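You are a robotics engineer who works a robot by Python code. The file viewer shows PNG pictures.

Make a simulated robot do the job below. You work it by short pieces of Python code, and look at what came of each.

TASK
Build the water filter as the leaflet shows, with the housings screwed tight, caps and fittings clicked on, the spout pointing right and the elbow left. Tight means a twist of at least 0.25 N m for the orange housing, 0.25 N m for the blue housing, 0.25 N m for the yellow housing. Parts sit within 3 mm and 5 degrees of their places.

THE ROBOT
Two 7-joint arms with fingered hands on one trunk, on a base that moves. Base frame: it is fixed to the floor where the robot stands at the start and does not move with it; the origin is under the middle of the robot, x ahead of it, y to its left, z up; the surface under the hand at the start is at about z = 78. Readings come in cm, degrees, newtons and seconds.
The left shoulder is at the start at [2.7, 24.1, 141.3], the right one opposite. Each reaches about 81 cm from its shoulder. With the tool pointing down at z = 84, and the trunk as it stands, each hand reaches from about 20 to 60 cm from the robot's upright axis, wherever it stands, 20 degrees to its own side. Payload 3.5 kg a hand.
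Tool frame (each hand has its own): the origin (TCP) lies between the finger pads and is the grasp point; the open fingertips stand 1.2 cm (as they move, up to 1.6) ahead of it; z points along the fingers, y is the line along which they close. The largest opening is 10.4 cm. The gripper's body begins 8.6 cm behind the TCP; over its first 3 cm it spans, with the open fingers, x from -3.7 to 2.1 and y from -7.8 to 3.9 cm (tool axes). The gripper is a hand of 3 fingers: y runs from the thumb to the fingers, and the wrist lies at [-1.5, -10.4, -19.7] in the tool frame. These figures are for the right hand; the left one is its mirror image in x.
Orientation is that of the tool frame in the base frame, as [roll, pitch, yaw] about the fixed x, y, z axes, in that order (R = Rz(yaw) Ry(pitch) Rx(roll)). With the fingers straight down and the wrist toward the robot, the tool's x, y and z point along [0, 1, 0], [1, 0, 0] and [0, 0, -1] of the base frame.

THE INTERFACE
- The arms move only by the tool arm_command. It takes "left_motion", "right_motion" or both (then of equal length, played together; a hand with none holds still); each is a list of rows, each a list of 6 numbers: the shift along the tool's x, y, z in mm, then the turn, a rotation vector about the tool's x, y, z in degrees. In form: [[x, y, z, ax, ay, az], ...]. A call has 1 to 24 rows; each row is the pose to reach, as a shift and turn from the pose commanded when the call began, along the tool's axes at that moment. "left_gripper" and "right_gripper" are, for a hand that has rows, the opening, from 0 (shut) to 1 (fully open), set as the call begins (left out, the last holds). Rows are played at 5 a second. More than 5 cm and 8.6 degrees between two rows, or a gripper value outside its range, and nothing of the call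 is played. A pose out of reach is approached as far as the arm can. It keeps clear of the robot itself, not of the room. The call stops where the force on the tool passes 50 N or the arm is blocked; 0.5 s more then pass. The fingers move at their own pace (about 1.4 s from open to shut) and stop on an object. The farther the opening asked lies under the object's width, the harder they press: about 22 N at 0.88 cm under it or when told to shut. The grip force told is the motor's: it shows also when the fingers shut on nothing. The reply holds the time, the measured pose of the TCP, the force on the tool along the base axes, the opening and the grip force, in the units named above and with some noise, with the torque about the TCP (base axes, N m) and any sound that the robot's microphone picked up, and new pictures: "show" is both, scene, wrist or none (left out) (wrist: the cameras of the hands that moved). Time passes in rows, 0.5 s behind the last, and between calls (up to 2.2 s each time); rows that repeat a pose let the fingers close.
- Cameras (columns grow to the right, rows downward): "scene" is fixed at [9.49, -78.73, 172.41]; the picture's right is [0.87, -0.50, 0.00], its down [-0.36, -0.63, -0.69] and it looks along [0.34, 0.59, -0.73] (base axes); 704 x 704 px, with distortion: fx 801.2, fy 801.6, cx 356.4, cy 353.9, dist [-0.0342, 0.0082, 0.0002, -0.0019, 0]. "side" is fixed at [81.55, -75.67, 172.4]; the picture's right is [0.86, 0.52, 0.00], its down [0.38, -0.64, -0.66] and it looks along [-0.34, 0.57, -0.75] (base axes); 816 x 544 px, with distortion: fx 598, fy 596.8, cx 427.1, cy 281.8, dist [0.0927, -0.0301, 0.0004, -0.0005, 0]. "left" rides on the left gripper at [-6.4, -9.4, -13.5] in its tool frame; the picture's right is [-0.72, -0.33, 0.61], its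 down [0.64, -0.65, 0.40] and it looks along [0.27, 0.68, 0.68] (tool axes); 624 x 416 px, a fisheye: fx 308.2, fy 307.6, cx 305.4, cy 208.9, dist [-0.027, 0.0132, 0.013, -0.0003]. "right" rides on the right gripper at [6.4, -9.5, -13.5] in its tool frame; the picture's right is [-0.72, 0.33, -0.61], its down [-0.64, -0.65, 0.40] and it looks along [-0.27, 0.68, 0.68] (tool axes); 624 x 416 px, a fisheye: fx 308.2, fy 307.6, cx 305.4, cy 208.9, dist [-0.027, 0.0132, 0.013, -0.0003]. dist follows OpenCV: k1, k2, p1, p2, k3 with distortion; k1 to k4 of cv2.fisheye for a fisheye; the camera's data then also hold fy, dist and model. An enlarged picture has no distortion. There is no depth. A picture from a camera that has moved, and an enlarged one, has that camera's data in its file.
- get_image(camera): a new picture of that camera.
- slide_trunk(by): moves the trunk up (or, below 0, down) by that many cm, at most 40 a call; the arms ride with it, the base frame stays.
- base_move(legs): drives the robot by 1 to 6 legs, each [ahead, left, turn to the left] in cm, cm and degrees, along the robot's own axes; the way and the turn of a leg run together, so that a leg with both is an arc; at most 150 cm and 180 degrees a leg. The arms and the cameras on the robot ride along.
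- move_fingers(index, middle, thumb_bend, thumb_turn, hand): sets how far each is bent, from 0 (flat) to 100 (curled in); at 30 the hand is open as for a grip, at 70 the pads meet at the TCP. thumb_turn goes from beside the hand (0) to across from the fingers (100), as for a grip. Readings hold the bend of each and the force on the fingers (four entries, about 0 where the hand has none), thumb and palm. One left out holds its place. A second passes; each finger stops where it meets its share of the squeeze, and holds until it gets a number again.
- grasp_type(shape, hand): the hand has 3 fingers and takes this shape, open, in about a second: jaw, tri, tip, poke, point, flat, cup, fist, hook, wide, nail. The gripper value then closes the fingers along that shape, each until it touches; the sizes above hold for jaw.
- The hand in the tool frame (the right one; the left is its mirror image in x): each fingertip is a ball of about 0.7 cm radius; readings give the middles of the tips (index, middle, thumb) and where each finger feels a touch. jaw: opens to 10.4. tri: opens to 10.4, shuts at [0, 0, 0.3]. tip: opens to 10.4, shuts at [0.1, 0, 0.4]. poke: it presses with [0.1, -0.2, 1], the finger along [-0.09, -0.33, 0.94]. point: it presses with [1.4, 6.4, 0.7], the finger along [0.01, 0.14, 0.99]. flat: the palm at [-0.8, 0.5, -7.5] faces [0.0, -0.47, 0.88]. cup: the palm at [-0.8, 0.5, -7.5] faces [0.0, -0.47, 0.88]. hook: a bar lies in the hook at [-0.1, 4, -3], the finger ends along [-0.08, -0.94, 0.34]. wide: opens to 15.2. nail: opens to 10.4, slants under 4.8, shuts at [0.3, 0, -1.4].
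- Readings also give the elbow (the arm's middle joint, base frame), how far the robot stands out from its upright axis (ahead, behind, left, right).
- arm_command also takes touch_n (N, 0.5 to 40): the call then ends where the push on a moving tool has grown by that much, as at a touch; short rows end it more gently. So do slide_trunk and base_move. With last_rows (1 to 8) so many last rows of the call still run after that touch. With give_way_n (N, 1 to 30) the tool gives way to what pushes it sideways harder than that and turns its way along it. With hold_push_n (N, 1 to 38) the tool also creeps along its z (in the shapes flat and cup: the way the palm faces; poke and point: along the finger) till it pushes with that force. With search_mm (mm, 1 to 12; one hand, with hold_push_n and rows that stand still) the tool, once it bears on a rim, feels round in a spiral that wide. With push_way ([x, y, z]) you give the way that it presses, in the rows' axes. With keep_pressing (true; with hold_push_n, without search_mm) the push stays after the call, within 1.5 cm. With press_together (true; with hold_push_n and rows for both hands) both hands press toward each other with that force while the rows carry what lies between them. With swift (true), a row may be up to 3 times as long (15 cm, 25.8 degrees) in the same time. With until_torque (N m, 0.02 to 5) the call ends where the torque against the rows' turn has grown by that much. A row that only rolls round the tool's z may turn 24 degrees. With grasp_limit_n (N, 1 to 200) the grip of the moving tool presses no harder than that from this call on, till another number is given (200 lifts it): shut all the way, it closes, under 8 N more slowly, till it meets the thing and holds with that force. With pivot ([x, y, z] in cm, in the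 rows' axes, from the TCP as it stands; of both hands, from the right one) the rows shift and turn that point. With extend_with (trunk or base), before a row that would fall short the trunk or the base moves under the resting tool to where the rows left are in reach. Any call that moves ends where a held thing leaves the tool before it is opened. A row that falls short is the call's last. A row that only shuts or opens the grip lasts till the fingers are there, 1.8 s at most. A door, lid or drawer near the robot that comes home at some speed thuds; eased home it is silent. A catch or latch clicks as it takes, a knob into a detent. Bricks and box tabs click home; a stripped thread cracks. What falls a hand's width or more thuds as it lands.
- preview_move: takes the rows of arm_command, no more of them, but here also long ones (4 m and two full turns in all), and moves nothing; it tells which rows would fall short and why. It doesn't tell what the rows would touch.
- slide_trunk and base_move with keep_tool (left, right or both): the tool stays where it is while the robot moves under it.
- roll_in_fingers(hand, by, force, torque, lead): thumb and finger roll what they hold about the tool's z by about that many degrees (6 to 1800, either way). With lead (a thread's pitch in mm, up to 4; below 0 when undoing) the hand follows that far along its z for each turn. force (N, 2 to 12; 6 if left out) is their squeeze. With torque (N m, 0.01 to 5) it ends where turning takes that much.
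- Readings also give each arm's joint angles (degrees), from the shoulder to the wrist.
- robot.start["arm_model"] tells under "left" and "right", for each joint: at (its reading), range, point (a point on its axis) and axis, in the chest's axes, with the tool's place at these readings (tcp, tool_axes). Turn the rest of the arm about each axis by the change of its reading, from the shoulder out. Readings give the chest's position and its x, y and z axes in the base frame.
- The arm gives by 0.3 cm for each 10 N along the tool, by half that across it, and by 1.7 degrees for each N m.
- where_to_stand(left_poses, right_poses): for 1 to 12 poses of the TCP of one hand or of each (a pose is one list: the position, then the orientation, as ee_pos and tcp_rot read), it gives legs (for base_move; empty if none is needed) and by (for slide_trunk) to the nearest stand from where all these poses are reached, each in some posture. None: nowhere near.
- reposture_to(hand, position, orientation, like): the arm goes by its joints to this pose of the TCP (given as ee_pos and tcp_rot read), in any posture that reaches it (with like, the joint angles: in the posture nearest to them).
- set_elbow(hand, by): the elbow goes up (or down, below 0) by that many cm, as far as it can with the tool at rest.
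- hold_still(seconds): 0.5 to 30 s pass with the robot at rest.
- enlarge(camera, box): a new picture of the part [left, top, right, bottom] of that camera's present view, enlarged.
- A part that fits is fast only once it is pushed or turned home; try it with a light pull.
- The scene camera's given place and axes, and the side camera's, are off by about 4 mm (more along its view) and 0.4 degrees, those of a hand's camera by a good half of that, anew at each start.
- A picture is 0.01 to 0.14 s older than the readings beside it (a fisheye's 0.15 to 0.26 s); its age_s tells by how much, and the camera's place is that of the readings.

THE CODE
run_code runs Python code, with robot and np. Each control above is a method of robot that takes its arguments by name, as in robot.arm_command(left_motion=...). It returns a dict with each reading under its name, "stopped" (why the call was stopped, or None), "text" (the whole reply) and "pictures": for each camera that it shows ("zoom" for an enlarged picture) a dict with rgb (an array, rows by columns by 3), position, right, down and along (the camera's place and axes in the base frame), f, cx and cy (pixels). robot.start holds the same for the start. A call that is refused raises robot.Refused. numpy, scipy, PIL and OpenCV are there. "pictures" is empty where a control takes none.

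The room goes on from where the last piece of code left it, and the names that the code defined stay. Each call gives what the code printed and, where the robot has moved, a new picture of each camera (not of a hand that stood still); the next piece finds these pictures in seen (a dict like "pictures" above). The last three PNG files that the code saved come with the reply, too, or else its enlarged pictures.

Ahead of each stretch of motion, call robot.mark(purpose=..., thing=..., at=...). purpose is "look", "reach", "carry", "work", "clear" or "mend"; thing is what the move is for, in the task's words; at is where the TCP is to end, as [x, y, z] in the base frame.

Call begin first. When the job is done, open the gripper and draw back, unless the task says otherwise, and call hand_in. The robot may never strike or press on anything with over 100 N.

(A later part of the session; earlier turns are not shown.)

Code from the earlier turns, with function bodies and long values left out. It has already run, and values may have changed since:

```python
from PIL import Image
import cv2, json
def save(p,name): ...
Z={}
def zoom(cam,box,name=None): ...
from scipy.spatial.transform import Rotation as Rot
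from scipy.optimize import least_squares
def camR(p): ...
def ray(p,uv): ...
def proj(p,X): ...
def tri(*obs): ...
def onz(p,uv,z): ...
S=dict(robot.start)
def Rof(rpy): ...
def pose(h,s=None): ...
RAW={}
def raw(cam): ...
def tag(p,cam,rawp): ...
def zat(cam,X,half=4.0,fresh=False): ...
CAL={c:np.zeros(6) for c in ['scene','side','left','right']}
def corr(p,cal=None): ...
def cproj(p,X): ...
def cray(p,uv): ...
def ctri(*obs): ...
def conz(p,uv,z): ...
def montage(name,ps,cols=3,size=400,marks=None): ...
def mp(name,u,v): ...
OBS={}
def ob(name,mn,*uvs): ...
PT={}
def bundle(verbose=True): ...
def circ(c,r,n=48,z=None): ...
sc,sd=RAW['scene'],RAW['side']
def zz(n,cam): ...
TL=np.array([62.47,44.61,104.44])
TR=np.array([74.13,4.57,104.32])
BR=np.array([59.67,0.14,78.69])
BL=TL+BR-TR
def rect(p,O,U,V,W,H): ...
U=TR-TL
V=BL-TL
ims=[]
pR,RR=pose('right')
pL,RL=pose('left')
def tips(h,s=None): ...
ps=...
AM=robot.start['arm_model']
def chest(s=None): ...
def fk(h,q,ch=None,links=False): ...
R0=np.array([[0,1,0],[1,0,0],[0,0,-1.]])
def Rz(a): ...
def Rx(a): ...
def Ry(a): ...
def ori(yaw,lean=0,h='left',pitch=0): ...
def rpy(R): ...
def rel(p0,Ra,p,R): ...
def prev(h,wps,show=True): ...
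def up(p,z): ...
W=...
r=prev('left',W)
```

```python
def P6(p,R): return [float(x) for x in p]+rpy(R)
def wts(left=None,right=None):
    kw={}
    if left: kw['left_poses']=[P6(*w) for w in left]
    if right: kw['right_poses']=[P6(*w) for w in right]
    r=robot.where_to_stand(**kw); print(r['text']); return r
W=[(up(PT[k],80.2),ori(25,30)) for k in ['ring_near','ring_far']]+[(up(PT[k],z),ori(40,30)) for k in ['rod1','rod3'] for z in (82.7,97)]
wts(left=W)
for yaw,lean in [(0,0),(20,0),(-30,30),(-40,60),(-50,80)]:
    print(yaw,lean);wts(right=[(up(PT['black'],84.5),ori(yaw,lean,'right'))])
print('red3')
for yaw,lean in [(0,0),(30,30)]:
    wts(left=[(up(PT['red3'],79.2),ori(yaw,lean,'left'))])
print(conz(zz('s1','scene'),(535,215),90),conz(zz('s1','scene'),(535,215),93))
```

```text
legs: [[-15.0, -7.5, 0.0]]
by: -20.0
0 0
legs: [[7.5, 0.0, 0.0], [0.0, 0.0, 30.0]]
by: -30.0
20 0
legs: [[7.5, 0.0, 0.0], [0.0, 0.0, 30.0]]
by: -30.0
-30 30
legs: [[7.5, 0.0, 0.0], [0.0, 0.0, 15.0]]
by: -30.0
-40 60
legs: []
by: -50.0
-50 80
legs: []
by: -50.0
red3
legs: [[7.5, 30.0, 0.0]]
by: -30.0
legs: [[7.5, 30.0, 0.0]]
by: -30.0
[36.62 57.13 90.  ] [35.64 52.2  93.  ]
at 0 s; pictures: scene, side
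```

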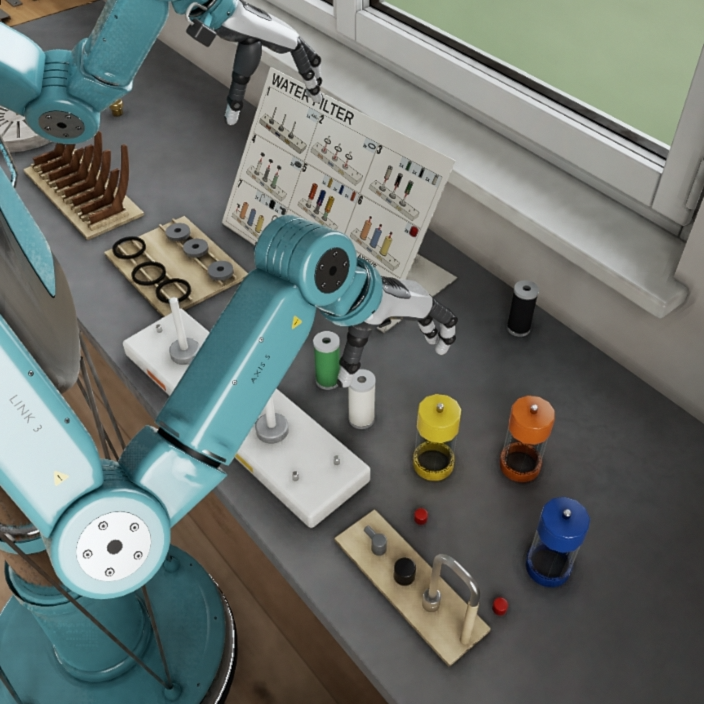

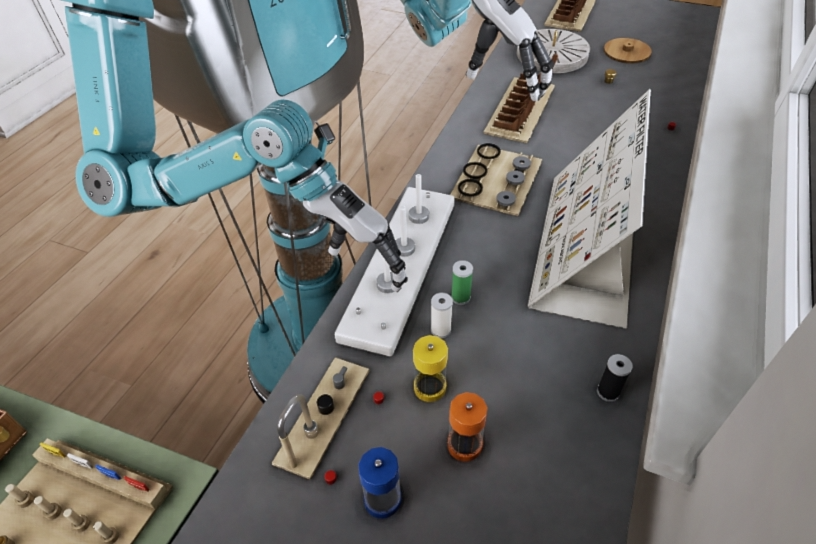

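```python
def virt(wps,st):
    x,y,th,dz=st
    x0,y0,th0=S['robot x, y, heading']
    Rr=Rz(th0-th)
    return [(Rr@(np.array(p)-[x,y,dz])+[x0,y0,0],Rr@R) for p,R in wps]
def short(r,h):
    return r.get(h+' hand would fall short','ok')
def ringW(yp,yq,lean=30):
    W=[]
    for rg,rd in [('ring_near','rod3'),('ring_mid','rod2'),('ring_far','rod1')]:
        W+=[(up(PT[rg],90),ori(yp,lean)),(up(PT[rg],80.2),ori(yp,lean)),(up(PT[rg],96),ori(yp,lean)),(up(PT[rd],96),ori(yq,lean)),(up(PT[rd],82.7),ori(yq,lean)),(up(PT[rd],96),ori(yq,lean))]
    return W
for st in [(0.6,0,0,-12),(-5,-3,0,-12),(-6,-5,5,-15),(-8,-5,10,-15),(-8,-8,10,-15),(-12,-5,10,-15)]:
    for yq in (30,40):
        try: print(st,yq,short(prev('left',virt(ringW(25,yq),st),False),'left'))
        except robot.Refused as e: print(st,e)
print(conz(sd,(0,385),78),conz(sd,(218,470),78))
```

```text
(0.6, 0, 0, -12) 30 row 4, 5, 6, 7, 10, 11, 12, 13, 15, 16, 17, 18 (row 4: joint 4 at its end (1 is at the shoulder); short by 31.2 cm and 5.0 degrees; the last pose is in reach with the trunk moved by 10.0 cm; with extend_with the robot looks for a place from which the rows are in reach)
(0.6, 0, 0, -12) 40 row 4, 5, 6, 7, 10, 11, 12, 13, 16, 17, 18 (row 4: joint 4 at its end (1 is at the shoulder); short by 33.6 cm and 14.0 degrees; the last pose is in reach with the trunk moved by 10.0 cm; with extend_with the robot looks for a place from which the rows are in reach)
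(-5, -3, 0, -12) 30 ok
(-5, -3, 0, -12) 40 ok
(-6, -5, 5, -15) 30 ok
(-6, -5, 5, -15) 40 ok
(-8, -5, 10, -15) 30 ok
(-8, -5, 10, -15) 40 ok
(-8, -8, 10, -15) 30 ok
(-8, -8, 10, -15) 40 ok
(-12, -5, 10, -15) 30 ok
(-12, -5, 10, -15) 40 ok
[-13.02 -63.84  78.  ] [ 30.69 -56.51  78.  ]
at 0 s; pictures: scene, side
```

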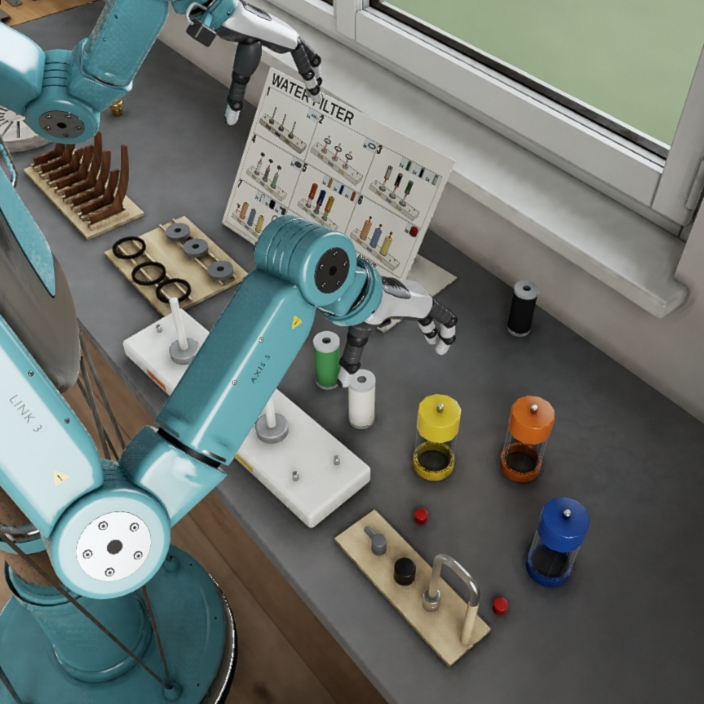

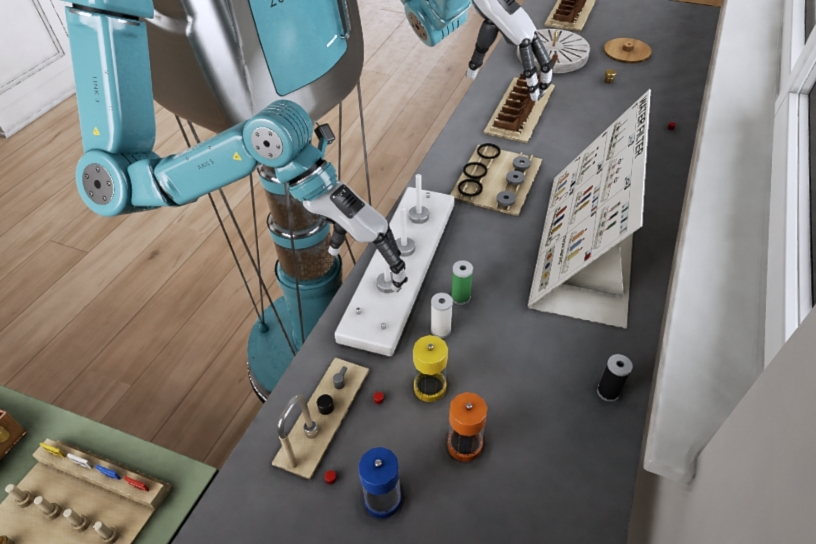

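```python
import re
def sh(h,W,st):
    try:
        t=short(prev(h,virt(W,st),False),h)
    except robot.Refused as e: return str(e)
    return t.split('; the last')[0].split('; with ext')[0][:170]
for st in [(-6,-5,5,-12),(-8,-6,10,-12),(-8,-6,10,-18)]:
    print(st)
    for k,z in [('org',88.5),('blu',88.5),('white',85),('red2',79)]:
        print('  ',k,sh('right',[(up(PT[k],100),ori(0)),(up(PT[k],z),ori(0))],st))
    for rd in ['rod1','rod3']:
        print('  ',rd,'+',sh('right',[(up(PT[rd],93),ori(y)) for y in (20,40,60,80,100,120,140,160)],st))
        print('  ',rd,'-',sh('right',[(up(PT[rd],93),ori(y)) for y in (20,0,-20,-40,-60,-80)],st))
        print('  ',rd,'hi',sh('right',[(up(PT[rd],107),ori(y)) for y in (20,40,60,80,100)],st))
```

```text
(-6, -5, 5, -12)
   org ok
   blu ok
   white ok
   red2 ok
   rod1 + row 6, 7, 8 (row 6: the arm would meet the other arm; short by 0.0 cm and 15.0 degrees
   rod1 - row 2, 3, 4, 5, 6 (row 2: the arm would meet the robot's body; short by 0.0 cm and 13.0 degrees; no clear posture reaches the last pose from here; it does with the base 7
   rod1 hi row 1, 2, 3, 4, 5 (row 1: the arm would meet the robot's body; short by 1.7 cm and 1.0 degrees
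   rod3 + ok
   rod3 - ok
   rod3 hi ok
(-8, -6, 10, -12)
   org ok
   blu ok
   white ok
   red2 ok
   rod1 + row 8 (row 8: the arm would meet the other arm; short by 0.0 cm and 14.0 degrees
   rod1 - row 3, 4, 5, 6 (row 3: the arm would meet the other arm; short by 0.0 cm and 22.0 degrees; no clear posture reaches the last pose from here; it does with the base 10.0 cm
   rod1 hi row 1, 2, 3, 4, 5 (row 1: the arm would meet the other arm; short by 8.5 cm and 2.0 degrees; another posture of the arm reaches the last pose
   rod3 + ok
   rod3 - ok
   rod3 hi ok
(-8, -6, 10, -18)
   org ok
   blu ok
   white ok
   red2 ok
   rod1 + row 3, 4, 5, 6, 7, 8 (row 3: the arm would meet the other arm; short by 0.0 cm and 4.0 degrees
   rod1 - row 2, 3, 4, 5, 6 (row 2: the arm would meet the robot's body; short by 0.0 cm and 20.0 degrees; no clear posture reaches the last pose from here; it does with the base 7
   rod1 hi row 1, 2, 3, 4, 5 (row 1: the arm would meet the other arm; short by 3.8 cm and 1.0 degrees
   rod3 + ok
   rod3 - ok
   rod3 hi ok
at 0 s; pictures: scene, side
```

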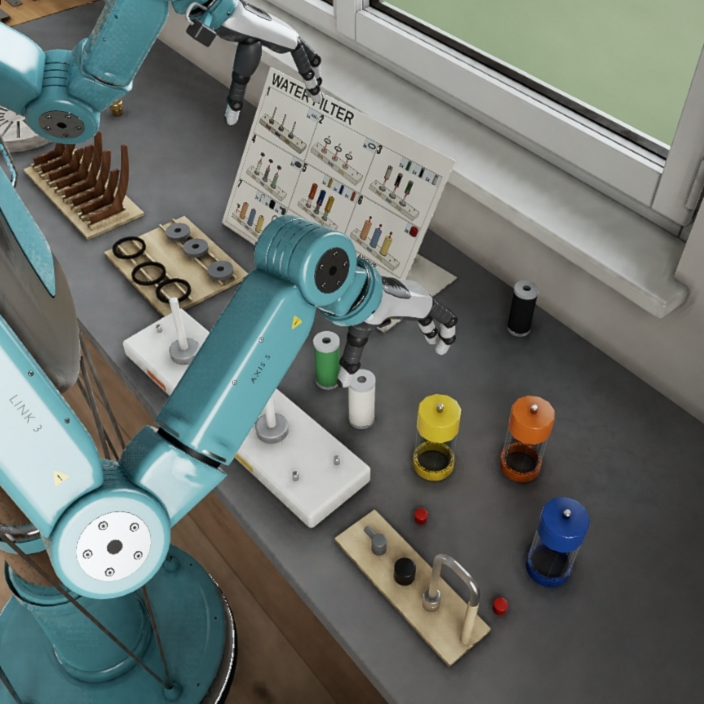

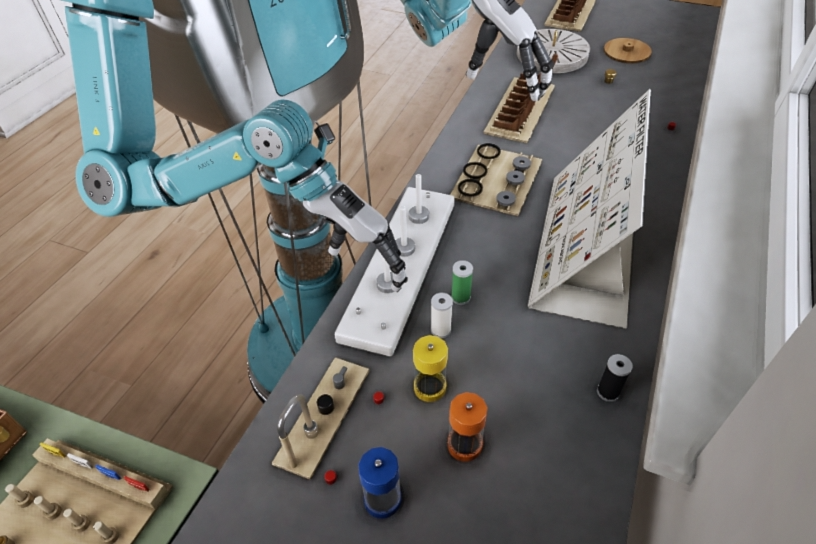

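```python
LOG=[]
def upd(r):
    for k,v in r.items():
        if k not in('pictures','text'): S[k]=v
    RAW.pop('left',None);RAW.pop('right',None)
    return r
def brief(r,hs=('left','right')):
    upd(r)
    print('t',r.get('t'),'stopped:',r.get('stopped'))
    for h in hs:
        print(' ',h,r[h+'_ee_pos'],r[h+'_tcp_rot'],'F',r[h+'_contact_force'],'T',r[h+'_wrist_torque'],'open',r[h+'_opening'],'grip',r[h+'_grasp_force'],'ff',r[h+'_finger forces'])
    known=('left_','right_','t:','trunk travel','robot x','stands out','chest ')
    for l in r['text'].split('\n'):
        if l.strip() and (not l.startswith(known) or 'mean' in l or 'touch' in l): print('   >',l)
    return r
def dense(p0,Ra,wps,blend=4.0):
    V=[np.concatenate([p0,np.zeros(3)])]+[np.concatenate([np.array(w[0],float),Rot.from_matrix(w[1]@Ra.T).as_rotvec(degrees=True)]) for w in wps]
    B=[0]+[(w[2] if len(w)>2 else blend) for w in wps]
    out=[V[0]];cur=V[0]
    def line(a,b): return [a+(b-a)*t for t in np.linspace(0,1,40)[1:]]
    for i in range(1,len(V)-1):
        la=max(np.linalg.norm(V[i][:3]-V[i-1][:3]),1e-6);lb=max(np.linalg.norm(V[i+1][:3]-V[i][:3]),1e-6)
        a=V[i]+(V[i-1]-V[i])*min(B[i]/la,0.5);b=V[i]+(V[i+1]-V[i])*min(B[i]/lb,0.5)
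        out+=line(cur,a)+[(1-t)**2*a+2*t*(1-t)*V[i]+t*t*b for t in np.linspace(0,1,30)[1:]];cur=b
    out+=line(cur,V[-1]);return np.array(out)
def plan(h,wps,step=4.2,astep=7.5,blend=4.0,n=None,start=None,ease=True):
    p0,Ra=start or pose(h);D=dense(p0,Ra,wps,blend)
    d=np.diff(D,axis=0);ds=np.maximum(np.linalg.norm(d[:,:3],axis=1)/step,np.linalg.norm(d[:,3:],axis=1)/astep)+1e-9
    s=np.concatenate([[0],np.cumsum(ds)]);L=s[-1]
    def prof(n):
        w=np.ones(n)
        if ease and n>=3: w[0]=.6;w[-1]=.35;w[-2]=.75
        return w
    if n is None:
        n=1
        while prof(n).sum()<L: n+=1
    w=prof(n);u=np.cumsum(w)/w.sum()*L
    Q=np.stack([np.interp(u,s,D[:,k]) for k in range(6)],1)
    return [(q[:3],Rot.from_rotvec(q[3:],degrees=True).as_matrix()@Ra) for q in Q]
def rows(h,P):
    p0,Ra=pose(h);return [rel(p0,Ra,p,R) for p,R in P]
def go(h,wps,grip=None,step=4.2,astep=7.5,blend=4.0,hold=0,n=None,ease=True,check=True,quiet=False,**kw):
    P=plan(h,wps,step,astep,blend,n,ease=ease);P=P+[P[-1]]*hold
    assert len(P)<=24,len(P)
    a={h+'_motion':rows(h,P)}
    if check:
        t=short(robot.preview_move(**a),h)
        if t!='ok': print('PREVIEW',t);raise RuntimeError('would fall short')
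    if grip is not None: a[h+'_gripper']=float(grip)
    r=robot.arm_command(**a,**kw)
    return upd(r) if quiet else brief(r,(h,))
def go2(wl,wr,gl=None,gr=None,step=4.2,astep=7.5,blend=4.0,check=True,**kw):
    n=max(len(plan('left',wl,step,astep,blend)),len(plan('right',wr,step,astep,blend)));assert n<=24,n
    a={'left_motion':rows('left',plan('left',wl,step,astep,blend,n)),'right_motion':rows('right',plan('right',wr,step,astep,blend,n))}
    if check:
        r=robot.preview_move(**a)
        if short(r,'left')!='ok' or short(r,'right')!='ok': print('PREVIEW',r['text']);raise RuntimeError('would fall short')
    if gl is not None:a['left_gripper']=float(gl)
    if gr is not None:a['right_gripper']=float(gr)
    return brief(robot.arm_command(**a,**kw))
def mark(pu,th,at): robot.mark(purpose=pu,thing=th,at=[round(float(x),1) for x in at])
mark('reach','first sealing ring',up(PT['ring_near'],80.2))
r=brief(robot.base_move(legs=[[-9.8,-4.0,10]]));print(S['robot x, y, heading'])
r=brief(robot.slide_trunk(by=-13));print(S['robot x, y, heading'],S['chest position'],S['chest axes'])
r=brief(robot.grasp_type(shape='tip',hand='left'));print(r['text'])
```

```text
t 1.5 stopped: None
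  left [34.99, 9.77, 120.25] [-179.9, 0.0, 100.0] F [-0.9, -0.2, 0.5] T [-0.01, 0.0, 0.02] open 10.38 grip 0.0 ff [0.0, 0.0, 0.0, 0.0, 0.0, 0.0]
  right [37.58, -25.58, 107.67] [179.9, 0.0, 99.9] F [-0.2, 0.7, -0.6] T [0.0, 0.0, 0.04] open 10.37 grip 0.0 ff [0.0, 0.0, 0.1, 0.0, 0.0, 0.0]
[-9.39, -5.06, 9.8]
t 3.7 stopped: None
  left [35.1, 9.91, 107.24] [-179.9, 0.0, 100.1] F [-0.5, -0.1, -0.6] T [-0.01, -0.02, 0.0] open 10.38 grip 0.1 ff [0.0, 0.0, 0.0, 0.0, 0.0, 0.0]
  right [37.7, -25.48, 94.79] [179.9, 0.0, 100.0] F [-0.1, 0.2, -0.2] T [0.05, 0.01, -0.01] open 10.37 grip 0.0 ff [0.0, 0.0, 0.0, 0.0, 0.1, 0.1]
[-9.43, -5.08, 9.8] [-6.84, -4.39, 128.54] [[0.9824, 0.1719, -0.0729], [-0.1724, 0.985, -0.0001], [0.0718, 0.0126, 0.9973]]
t 4.6 stopped: None
  left [35.19, 9.88, 107.27] [-179.9, 0.0, 100.1] F [0.4, -0.2, 0.2] T [-0.03, 0.0, 0.02] open 10.34 grip 0.1 ff [0.1, 0.0, 0.0, 0.1, 0.0, 0.0]
  right [37.67, -25.48, 94.57] [-180.0, 0.0, 100.0] F [0.1, -0.1, -0.7] T [0.0, 0.0, -0.01] open 10.37 grip 0.0 ff [0.1, 0.0, 0.1, 0.1, 0.1, 0.1]
t: 4.6
left_ee_pos: [35.19, 9.88, 107.27]
left_tcp_rot: [-179.9, 0.0, 100.1]
left_contact_force: [0.4, -0.2, 0.2]
left_wrist_torque: [-0.03, 0.0, 0.02]
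left_opening: 10.34
left_grasp_force: 0.1
left_shape: tip
left_bend: [31.0, 90.0, 30.0, 97.0]
left_finger forces: [0.1, 0.0, 0.0, 0.1, 0.0, 0.0]
left_fingertips: [[-0.14, 5.77, 0.36], [0.88, -0.29, -4.18], [-0.07, -5.88, 0.2]]
left_joint angles: [33.9, -13.6, -23.1, 117.4, -17.0, -115.0, 14.7]
left_elbow: [8.58, 14.35, 104.29]
right_ee_pos: [37.67, -25.48, 94.57]
right_tcp_rot: [-180.0, 0.0, 100.0]
right_contact_force: [0.1, -0.1, -0.7]
right_wrist_torque: [0.0, 0.0, -0.01]
right_opening: 10.37
right_grasp_force: 0.0
right_shape: jaw
right_bend: [30.0, 30.0, 30.0, 97.0]
right_finger forces: [0.1, 0.0, 0.1, 0.1, 0.1, 0.1]
right_fingertips: [[0.56, 5.8, 0.22], [-1.09, 5.88, 0.39], [-0.01, -5.89, 0.2]]
right_joint angles: [7.4, 31.9, -6.7, 125.8, 21.9, -85.6, 22.9]
right_elbow: [6.46, -42.27, 102.8]
trunk travel left (down, up): [-37.8, 37.6]
robot x, y, heading: [-9.43, -5.08, 9.8]
stands out: [53.1, 24.0, 30.4, 46.8]
chest position: [-6.8, -4.39, 128.53]
chest axes: [[0.9824, 0.1719, -0.0733], [-0.1724, 0.985, 0.0], [0.0722, 0.0126, 0.9973]]
at 5 s; pictures: scene, right, left, side
```

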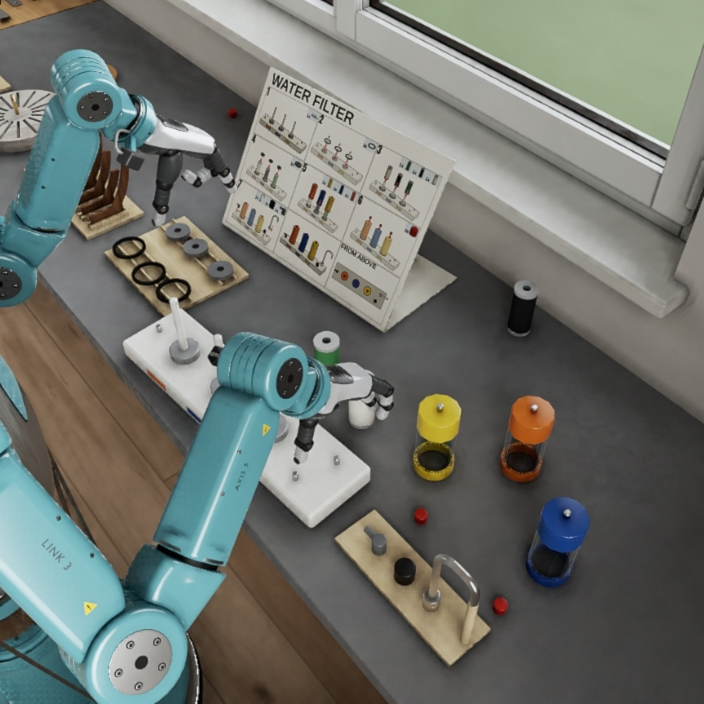

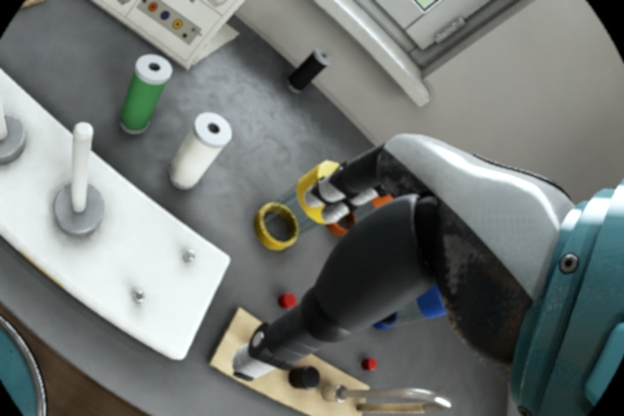

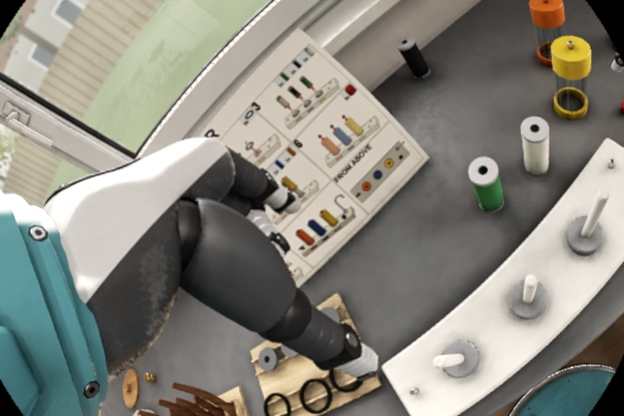

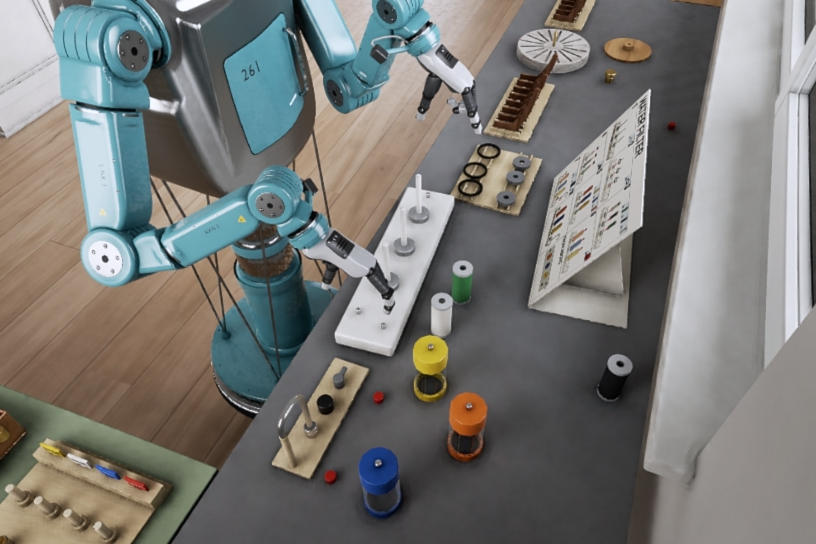

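```python
for c in CAL: raw(c)
montage('m1',[zat('left',PT[k],2.5) for k in ['rod1','rod2','rod3','stubL','stubF','green','white','black']]+[zat('left',PT['yel'],3),zat('left',PT['disc_far'],3),zat('side',PT['rod3'],3),zat('scene',PT['red3'],3)],cols=4,size=300)
montage('m2',[zat('right',PT[k],2.5) for k in ['rod3','stubN','stubF','green','white','black','red1','red2','blackcap']]+[zat('right',up(PT['rod3'],83),4),zat('left',up(PT['rod2'],83),4),zat('left',up(PT['rod1'],83),4)],cols=4,size=300)
```

```text
at 5 s; pictures: m1.png, m2.png
```

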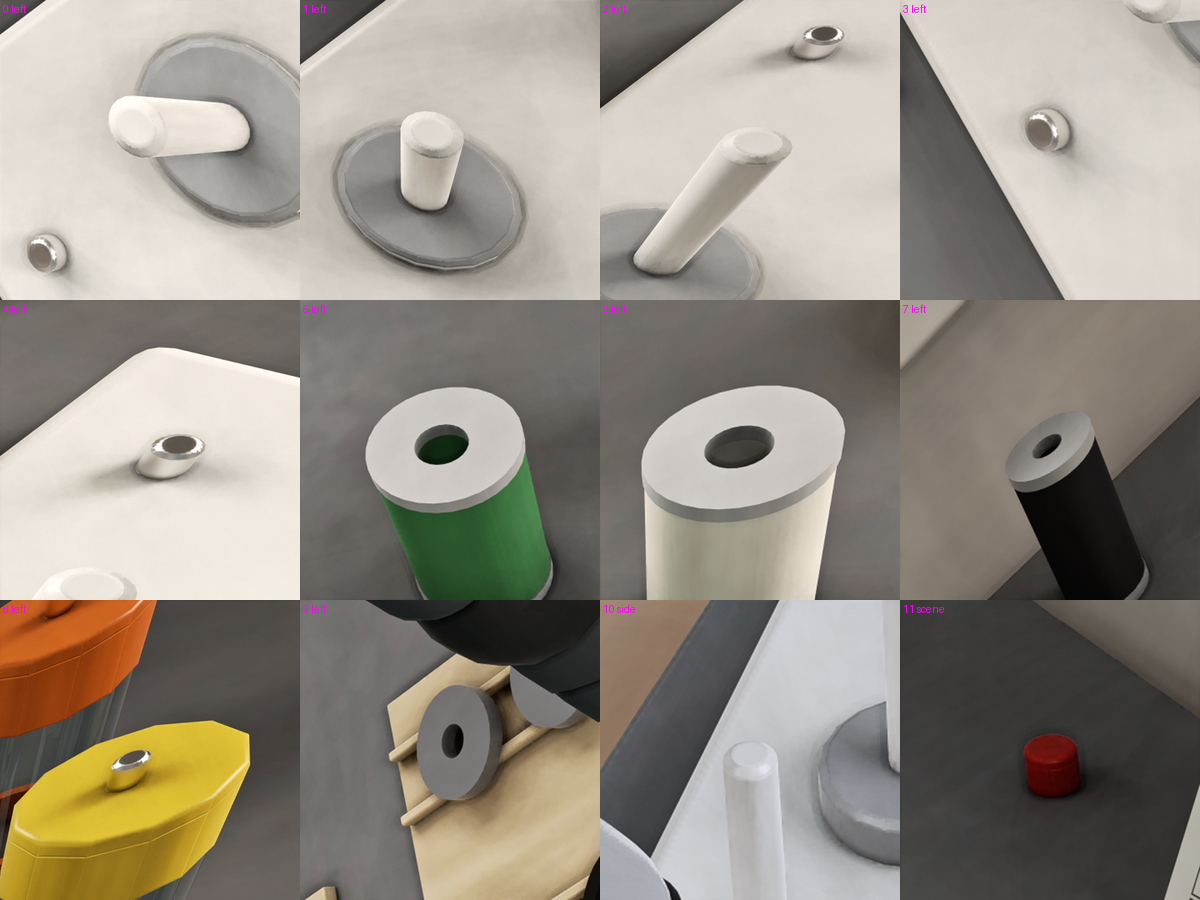

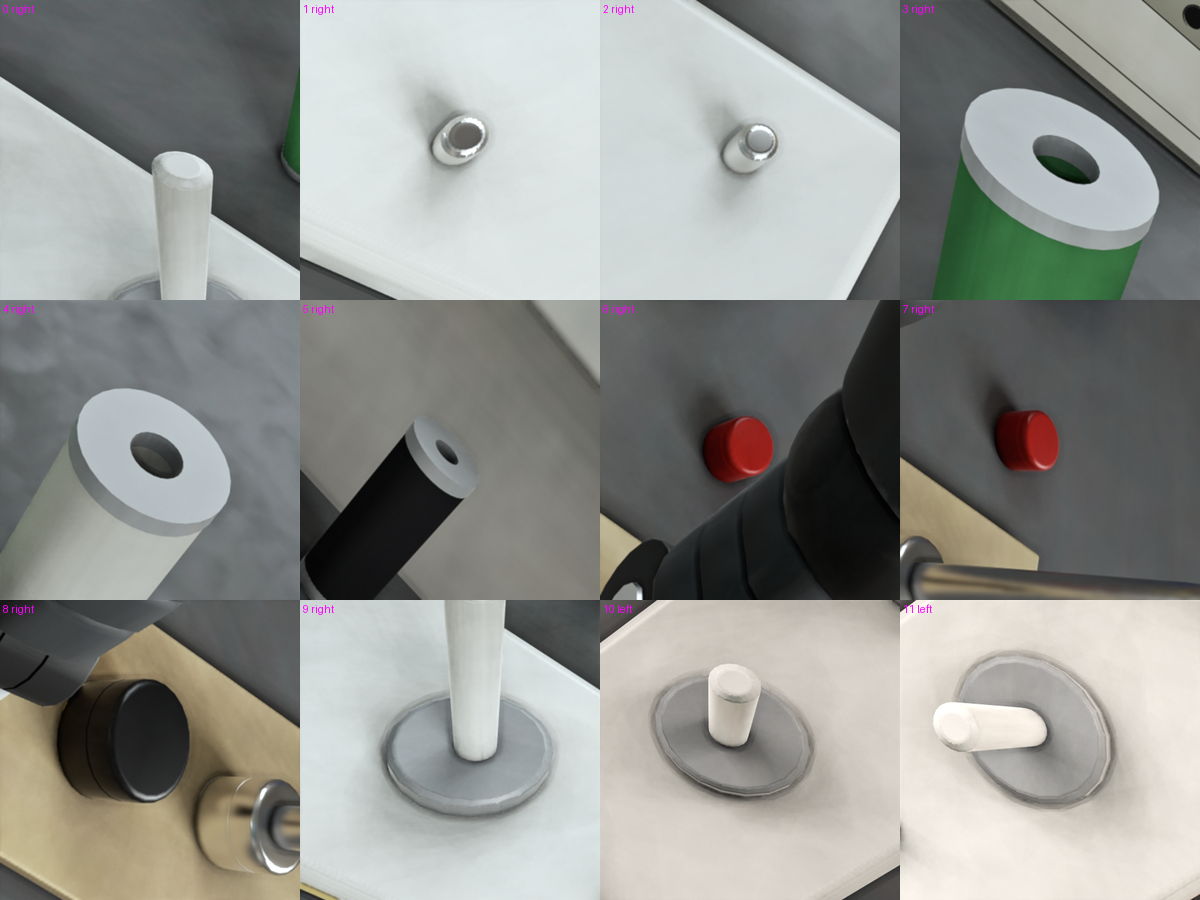

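```python
ob('rod1','m1',(131,126));ob('rod2','m1',(432,130));ob('rod3','m1',(757,142),(750,752));ob('stubL','m1',(1042,131));ob('stubF','m1',(179,444))
ob('green','m1',(441,444));ob('white','m1',(739,446));ob('black','m1',(1046,446));ob('yel','m1',(132,760));ob('disc_far','m1',(452,741));ob('red3','m1',(1051,746));ob('stubN','m1',(825,34))
ob('rod3','m2',(181,164));ob('stubN','m2',(465,133));ob('stubF','m2',(761,139));ob('green','m2',(1065,159));ob('white','m2',(156,455));ob('black','m2',(446,452));ob('red1','m2',(750,446));ob('red2','m2',(1042,440));ob('blackcap','m2',(151,740))
OBS['rod2']=[o for i,o in enumerate(OBS['rod2']) if i!=1]
bundle()
from scipy.ndimage import map_coordinates, gaussian_filter
def cyl_sil(p,c,r,z0,z1,n=72):
    # outline of a cylinder = hull of its two rims in the picture
    uv=cproj(p,np.vstack([circ(c,r,n,z0),circ(c,r,n,z1)])).astype(np.float32)
    return cv2.convexHull(uv)[:,0]
def fit_ring(ps,c0,thr=45,free_r=True):
    # fit outer outline + see-through hole of a flat dark ring
    data=[]
    for p in ps:
        g=gaussian_filter(p['rgb'].astype(float).mean(2),1.0);data.append((p,g))
    def model(x):
        c=x[:3];ro,ri,t=x[3:6];out=[]
        for p,g in data:
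            d=c-corr(p)['position'];a=np.linspace(0,2*np.pi,72,endpoint=False);e=np.stack([np.cos(a),np.sin(a),0*a],1)
            far=(e@d)>0
            Xo=c+ro*e+np.outer(np.where(far,t/2,-t/2),[0,0,1]);Xi=c+ri*e+np.outer(np.where(far,-t/2,t/2),[0,0,1])
            ok=np.abs(e@d/np.linalg.norm(d[:2]))>0.3
            for X,sg in((Xo,1),(Xi,-1)):
                uv=cproj(p,X);tg=cproj(p,X+0.01*np.cross([0,0,1],e))-uv;n=np.stack([tg[:,1],-tg[:,0]],1);n/=np.linalg.norm(n,axis=1)[:,None]
                o=cproj(p,X+0.01*sg*e)-uv;n*=np.sign((n*o).sum(1))[:,None]
                out.append((uv,n,ok,p['f']/np.linalg.norm(d),g))
        return out
    x=np.array([*c0,3.0,2.4,0.5])
    for it in range(3):
        tg=[]
        for uv,n,ok,sc_,g in model(x):
            s=np.linspace(-0.25,0.25,51)*sc_;P=uv[:,None]+n[:,None]*s[None,:,None]
            v=map_coordinates(g,[P[...,1],P[...,0]],order=1,mode='nearest');gr=np.gradient(v,axis=1);k=gr.argmax(1)
            good=ok&(v[:,:15].min(1)<thr)&(gr.max(1)>2)
            tg.append((P[np.arange(len(k)),k],n,good))
        def res(y): return np.concatenate([((m[0]-t[0])*t[1]).sum(1)[t[2]]/m[3] for m,t in zip(model(y),tg)]+[(y[3:]-[3,2.4,.5])*0.3])
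        s=least_squares(res,x,loss='soft_l1',f_scale=0.02);x=s.x
    return x,np.std(s.fun)
RG={}
for k in ['ring_near','ring_mid','ring_far']:
    x,e=fit_ring([zat(c,PT[k],4) for c in ['scene','side']],PT[k]-[0,0,.25]);RG[k]=x[:3];print(k,x,e)
```

```text
scene [ 0.08 -0.36  0.5  -0.09 -0.12 -0.05]
side [-0.2  -0.24  1.2  -0.21  0.09 -0.2 ]
left [ 0.    0.18  0.05  0.06  0.01 -0.02]
right [ 0.06 -0.09  0.25 -0.01  0.14  0.07]
yel [ 52.22 -25.81  91.59] [('sc', 0.02), ('si', 0.02), ('le', 0.09), ('ri', 0.08), ('le', 0.06)]
blu [ 56.17 -46.71  91.6 ] [('sc', 0.03), ('si', 0.02)]
red1 [ 45.77 -32.52  79.77] [('sc', 0.03), ('si', 0.02), ('le', 0.04), ('ri', 0.13), ('ri', 0.06)]
stubF [ 39.27 -21.05  83.2 ] [('sc', 0.03), ('si', 0.01), ('le', 0.09), ('ri', 0.11), ('le', 0.06), ('ri', 0.02)]
stubN [ 33.21 -20.56  83.21] [('sc', 0.02), ('si', 0.03), ('ri', 0.03), ('le', 5.79), ('ri', 0.05)]
green [46.71 -4.46 87.42] [('sc', 0.03), ('si', 0.01), ('le', 0.08), ('ri', 0.05), ('le', 0.07), ('ri', 0.02)]
white [ 47.41 -13.67  87.41] [('sc', 0.02), ('si', 0.01), ('le', 0.04), ('ri', 0.01), ('le', 0.07), ('ri', 0.03)]
black [ 79.58 -10.04  87.41] [('sc', 0.03), ('si', 0.01), ('le', 0.05), ('ri', 0.09), ('le', 0.17), ('ri', 0.11)]
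org [ 62.8  -32.19  91.59] [('sc', 0.04), ('si', 0.02), ('le', 0.1), ('ri', 0.01)]
disc3 [41.79 25.87 80.72] [('sc', 0.02), ('si', 0.01), ('le', 0.03)]
disc_far [39.24 39.79 80.72] [('sc', 0.03), ('si', 0.02), ('le', 0.1)]
disc_mid [40.35 33.85 80.72] [('sc', 0.02), ('si', 0.01)]
rod1 [28.81  8.45 93.55] [('sc', 0.03), ('si', 0.01), ('le', 0.06)]
stubL [27.07 15.22 83.21] [('sc', 0.02), ('si', 0.03), ('le', 0.09)]
elbow [ 38.33 -33.94  81.58] [('sc', 0.03), ('si', 0.02)]
blackcap [ 39.18 -38.8   81.52] [('sc', 0.02), ('si', 0.01), ('ri', 0.03)]
red2 [ 47.3  -48.23  79.75] [('sc', 0.03), ('si', 0.02), ('ri', 0.09)]
tray_c [ 37.79 -51.1   79.19] [('sc', 0.03), ('si', 0.03)]
tray_c2 [ 44.56 -49.96  79.19] [('sc', 0.02), ('si', 0.01)]
rod2 [31.44 -1.66 93.56] [('si', 0.01), ('le', 0.02)]
rod3 [ 33.95 -11.65  93.56] [('le', 0.08), ('ri', 0.07), ('le', 0.05), ('si', 0.02), ('ri', 0.02)]
red3 [65.62 75.32 79.76] [('si', 0.01), ('le', 0.08), ('sc', 0.03)]
ring_near [32.8  25.17 80.18  2.97  2.41  0.5 ] 0.038124896622029066
ring_mid [30.69 31.58 80.16  2.97  2.41  0.5 ] 0.016561290447192352
ring_far [29.98 40.06 80.16  2.97  2.41  0.49] 0.018969413348195616
at 5 s; pictures: 197_zoom.png, 198_zoom.png, 199_zoom.png
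```

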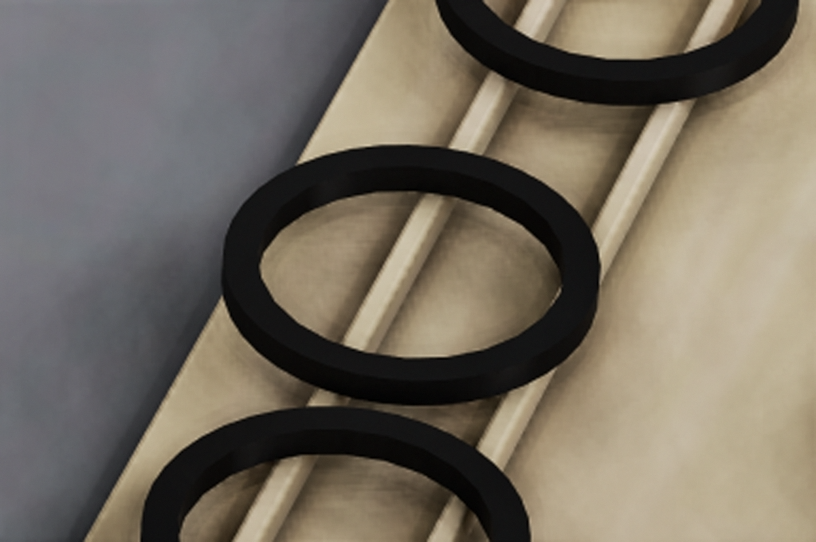

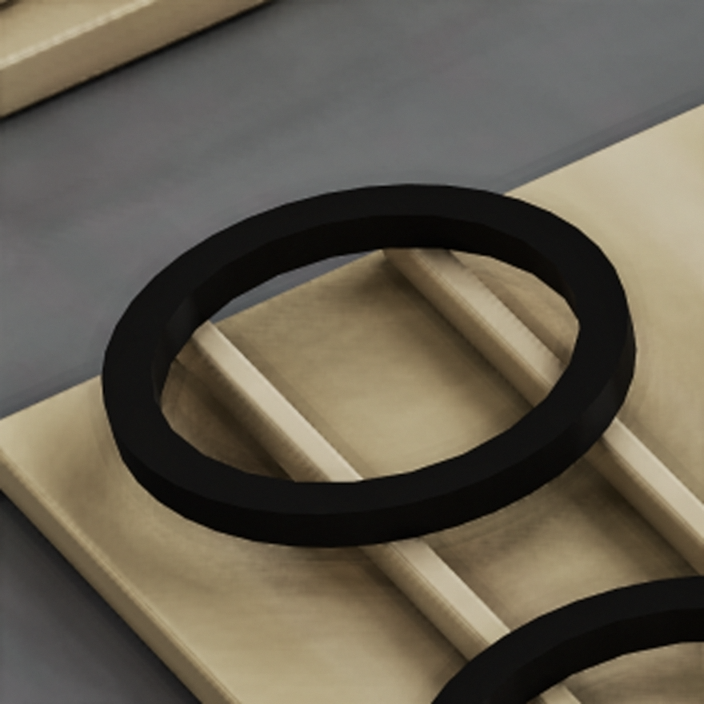

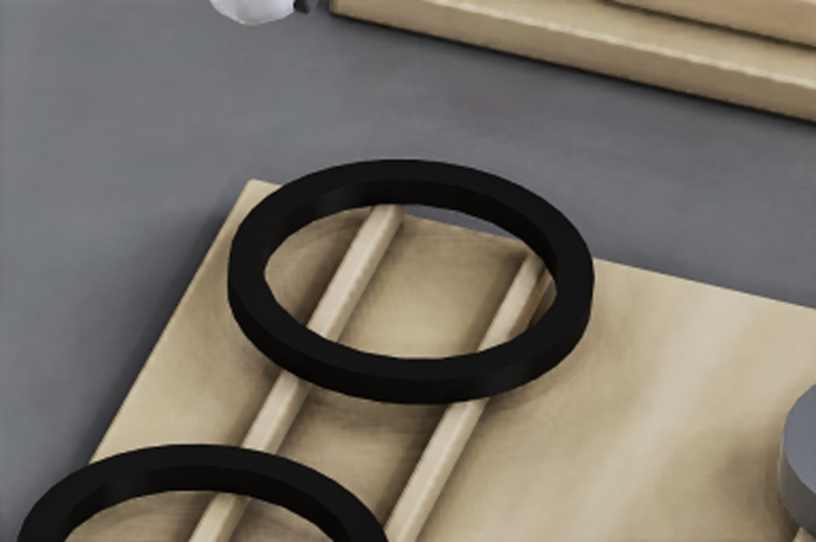

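```python
OBS['stubN']=[o for i,o in enumerate(OBS['stubN']) if i!=3]
bundle(False);print(CAL);print({k:PT[k] for k in ['rod1','rod2','rod3','green','disc3','red1','tray_c']})
RZ={k:[zat(c,RG[k],4) for c in ['scene','side']] for k in RG}
for k in RG:
    x,e=fit_ring(RZ[k],RG[k]);RG[k]=x[:3];print(k,x,e)
Rp=ori(25,30)
def tcp_for(c,R,off): return np.array(c)-R@np.array(off)
g=tcp_for(RG['ring_near'],Rp,[-0.1,0,0.6])
mark('reach','first sealing ring',g)
r=go2([(g+[0,-1,14],Rp),(g+[0,0,4],Rp)],[(np.array([25,-43,93.]),ori(10))],gl=0.74,blend=6)
print(S['left_fingertips'],tips('left'))
raw('left');raw('scene');raw('side')
montage('m1',[zat('left',RG['ring_near']+[0,0,1],6),zat('side',RG['ring_near']+[0,0,3],7),zat('scene',RG['ring_near']+[0,0,3],7)],cols=3,size=480,marks=[circ(RG['ring_near']+[0,0,.25],2.97),circ(RG['ring_near']+[0,0,.25],2.41)]+list(tips('left')))
```

```text
{'scene': array([ 0.08, -0.38,  0.42, -0.1 , -0.11, -0.06]), 'side': array([-0.16, -0.24,  1.11, -0.22,  0.07, -0.19]), 'left': array([ 0.01,  0.18,  0.06,  0.06, -0.01, -0.04]), 'right': array([ 0.07, -0.08,  0.24, -0.01,  0.15,  0.07])}
{'rod1': array([28.81,  8.46, 93.55]), 'rod2': array([31.45, -1.66, 93.55]), 'rod3': array([ 33.96, -11.66,  93.55]), 'green': array([46.72, -4.46, 87.4 ]), 'disc3': array([41.8 , 25.88, 80.7 ]), 'red1': array([ 45.78, -32.54,  79.75]), 'tray_c': array([ 37.79, -51.14,  79.17])}
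ring_near [32.8  25.18 80.16  2.97  2.41  0.5 ] 0.03747891646558179
ring_mid [30.69 31.59 80.15  2.97  2.41  0.5 ] 0.016804098870832927
ring_far [29.98 40.08 80.14  2.97  2.41  0.49] 0.019416383685541768
t 6.9 stopped: None
  left [32.43, 25.42, 84.57] [-179.9, 29.9, 114.6] F [-0.6, 0.3, -0.4] T [0.01, -0.01, 0.01] open 7.5 grip 0.0 ff [0.1, 0.1, 0.1, 0.0, 0.0, 0.0]
  right [24.82, -43.09, 93.11] [179.9, 0.0, 100.0] F [0.6, 0.8, 0.4] T [0.01, -0.01, -0.01] open 10.37 grip 0.1 ff [0.1, 0.0, 0.1, 0.0, 0.1, 0.0]
   > left joints allow a turn about the tool's z of: [180.0, -50.0]
   > right joints allow a turn about the tool's z of: [110.0, -210.0]
[[-0.1, 4.54, 0.4], [0.92, -0.26, -4.66], [0.0, -4.6, 0.29]] [[36.68 27.05 84.27]
 [30.9  28.15 88.15]
 [28.31 23.38 84.33]]
at 7 s; pictures: scene, right, left, side, m1.png
```

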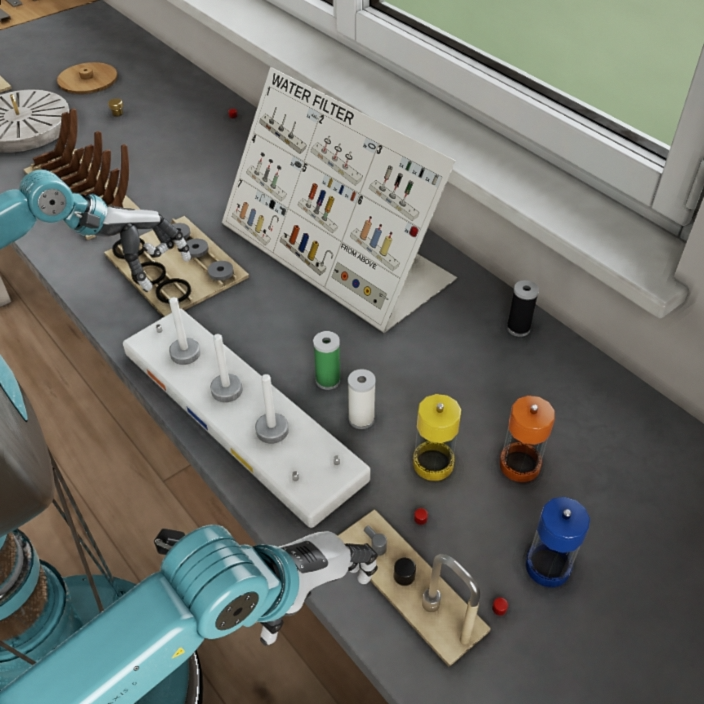

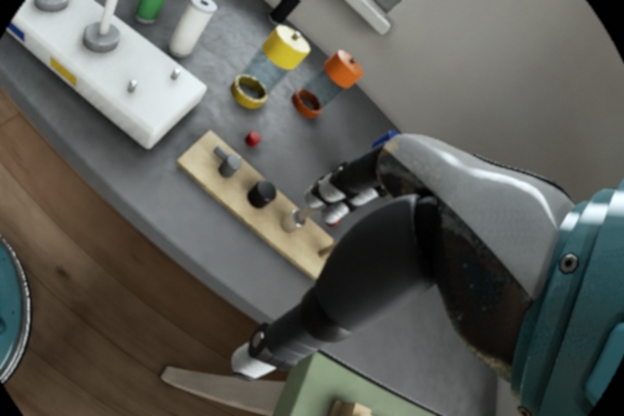

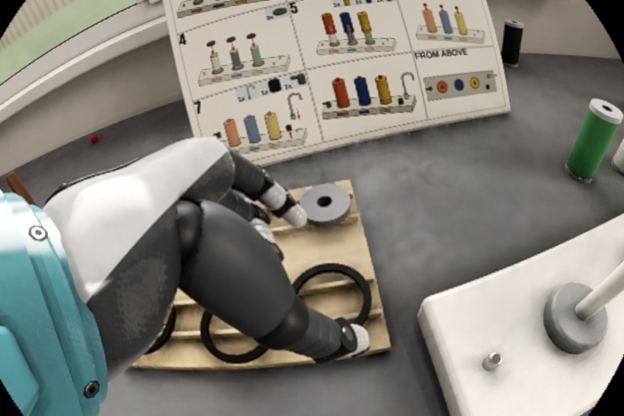

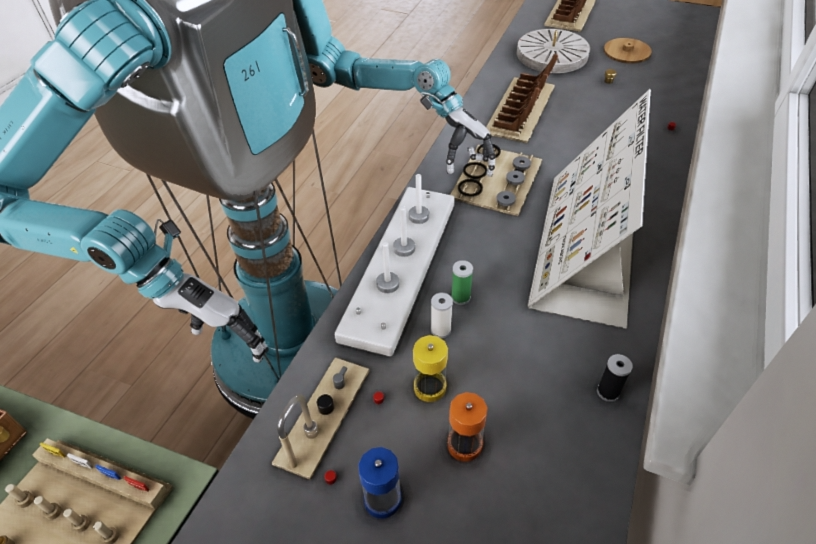

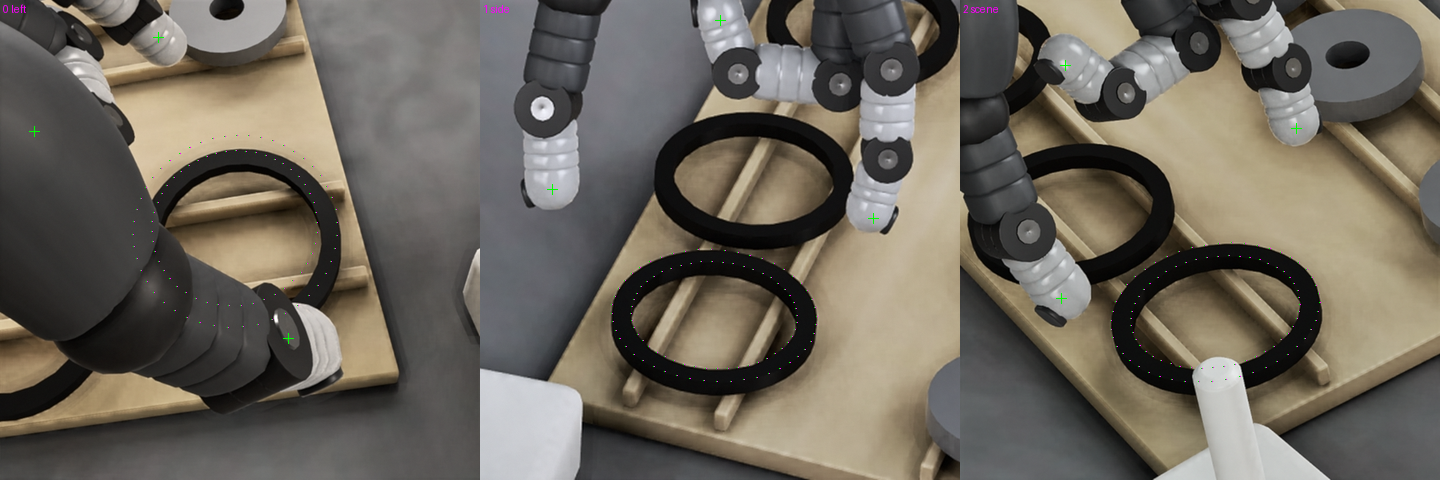

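```python
p=raw('left');print({k:v for k,v in p.items() if k not in('rgb','Rc')})
r=robot.get_image(camera='left');print(r['text'][:600])
ps=[zat('left',RG['ring_near']+[0,0,1],6),zat('left',PT['disc3'],3),zat('left',PT['stubL'],2.5),zat('left',PT['green'],3),zat('left',PT['red3'],3),zat('left',tips('left')[0],2.5)]
print({k:v for k,v in ps[0].items() if k not in('rgb','Rc')})
montage('m1',ps,cols=3,size=400,marks=[circ(RG['ring_near']+[0,0,.25],2.97),circ(RG['ring_near']+[0,0,.25],2.41)]+list(tips('left'))+[PT[k] for k in ['disc3','stubL','green','red3']])
montage('m2',[zat(c,tips('left')[i],2.5) for c in ['scene','side'] for i in range(3)],cols=3,size=400,marks=list(tips('left')))
```

```text
{'position': array([23.52, 22.49, 99.41]), 'right': array([ 0.09, -0.98, -0.17]), 'down': array([-0.74,  0.05, -0.67]), 'along': array([ 0.66,  0.19, -0.72]), 'f': 308.2, 'cx': 305.4, 'cy': 208.9, 'fy': 307.6, 'dist': array([-0.03,  0.01,  0.01, -0.  ]), 'model': 'fisheye', 'age_s': 0.213, 'cam': 'left'}
taken
{'position': array([23.52, 22.49, 99.41]), 'right': array([ 0.09, -0.98, -0.17]), 'down': array([-0.74,  0.05, -0.67]), 'along': array([ 0.66,  0.19, -0.72]), 'f': 909.9, 'cx': 237.5, 'cy': 30.7, 'age_s': 0.213, 'cam': 'left'}
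at 7 s; pictures: m1.png, m2.png
```

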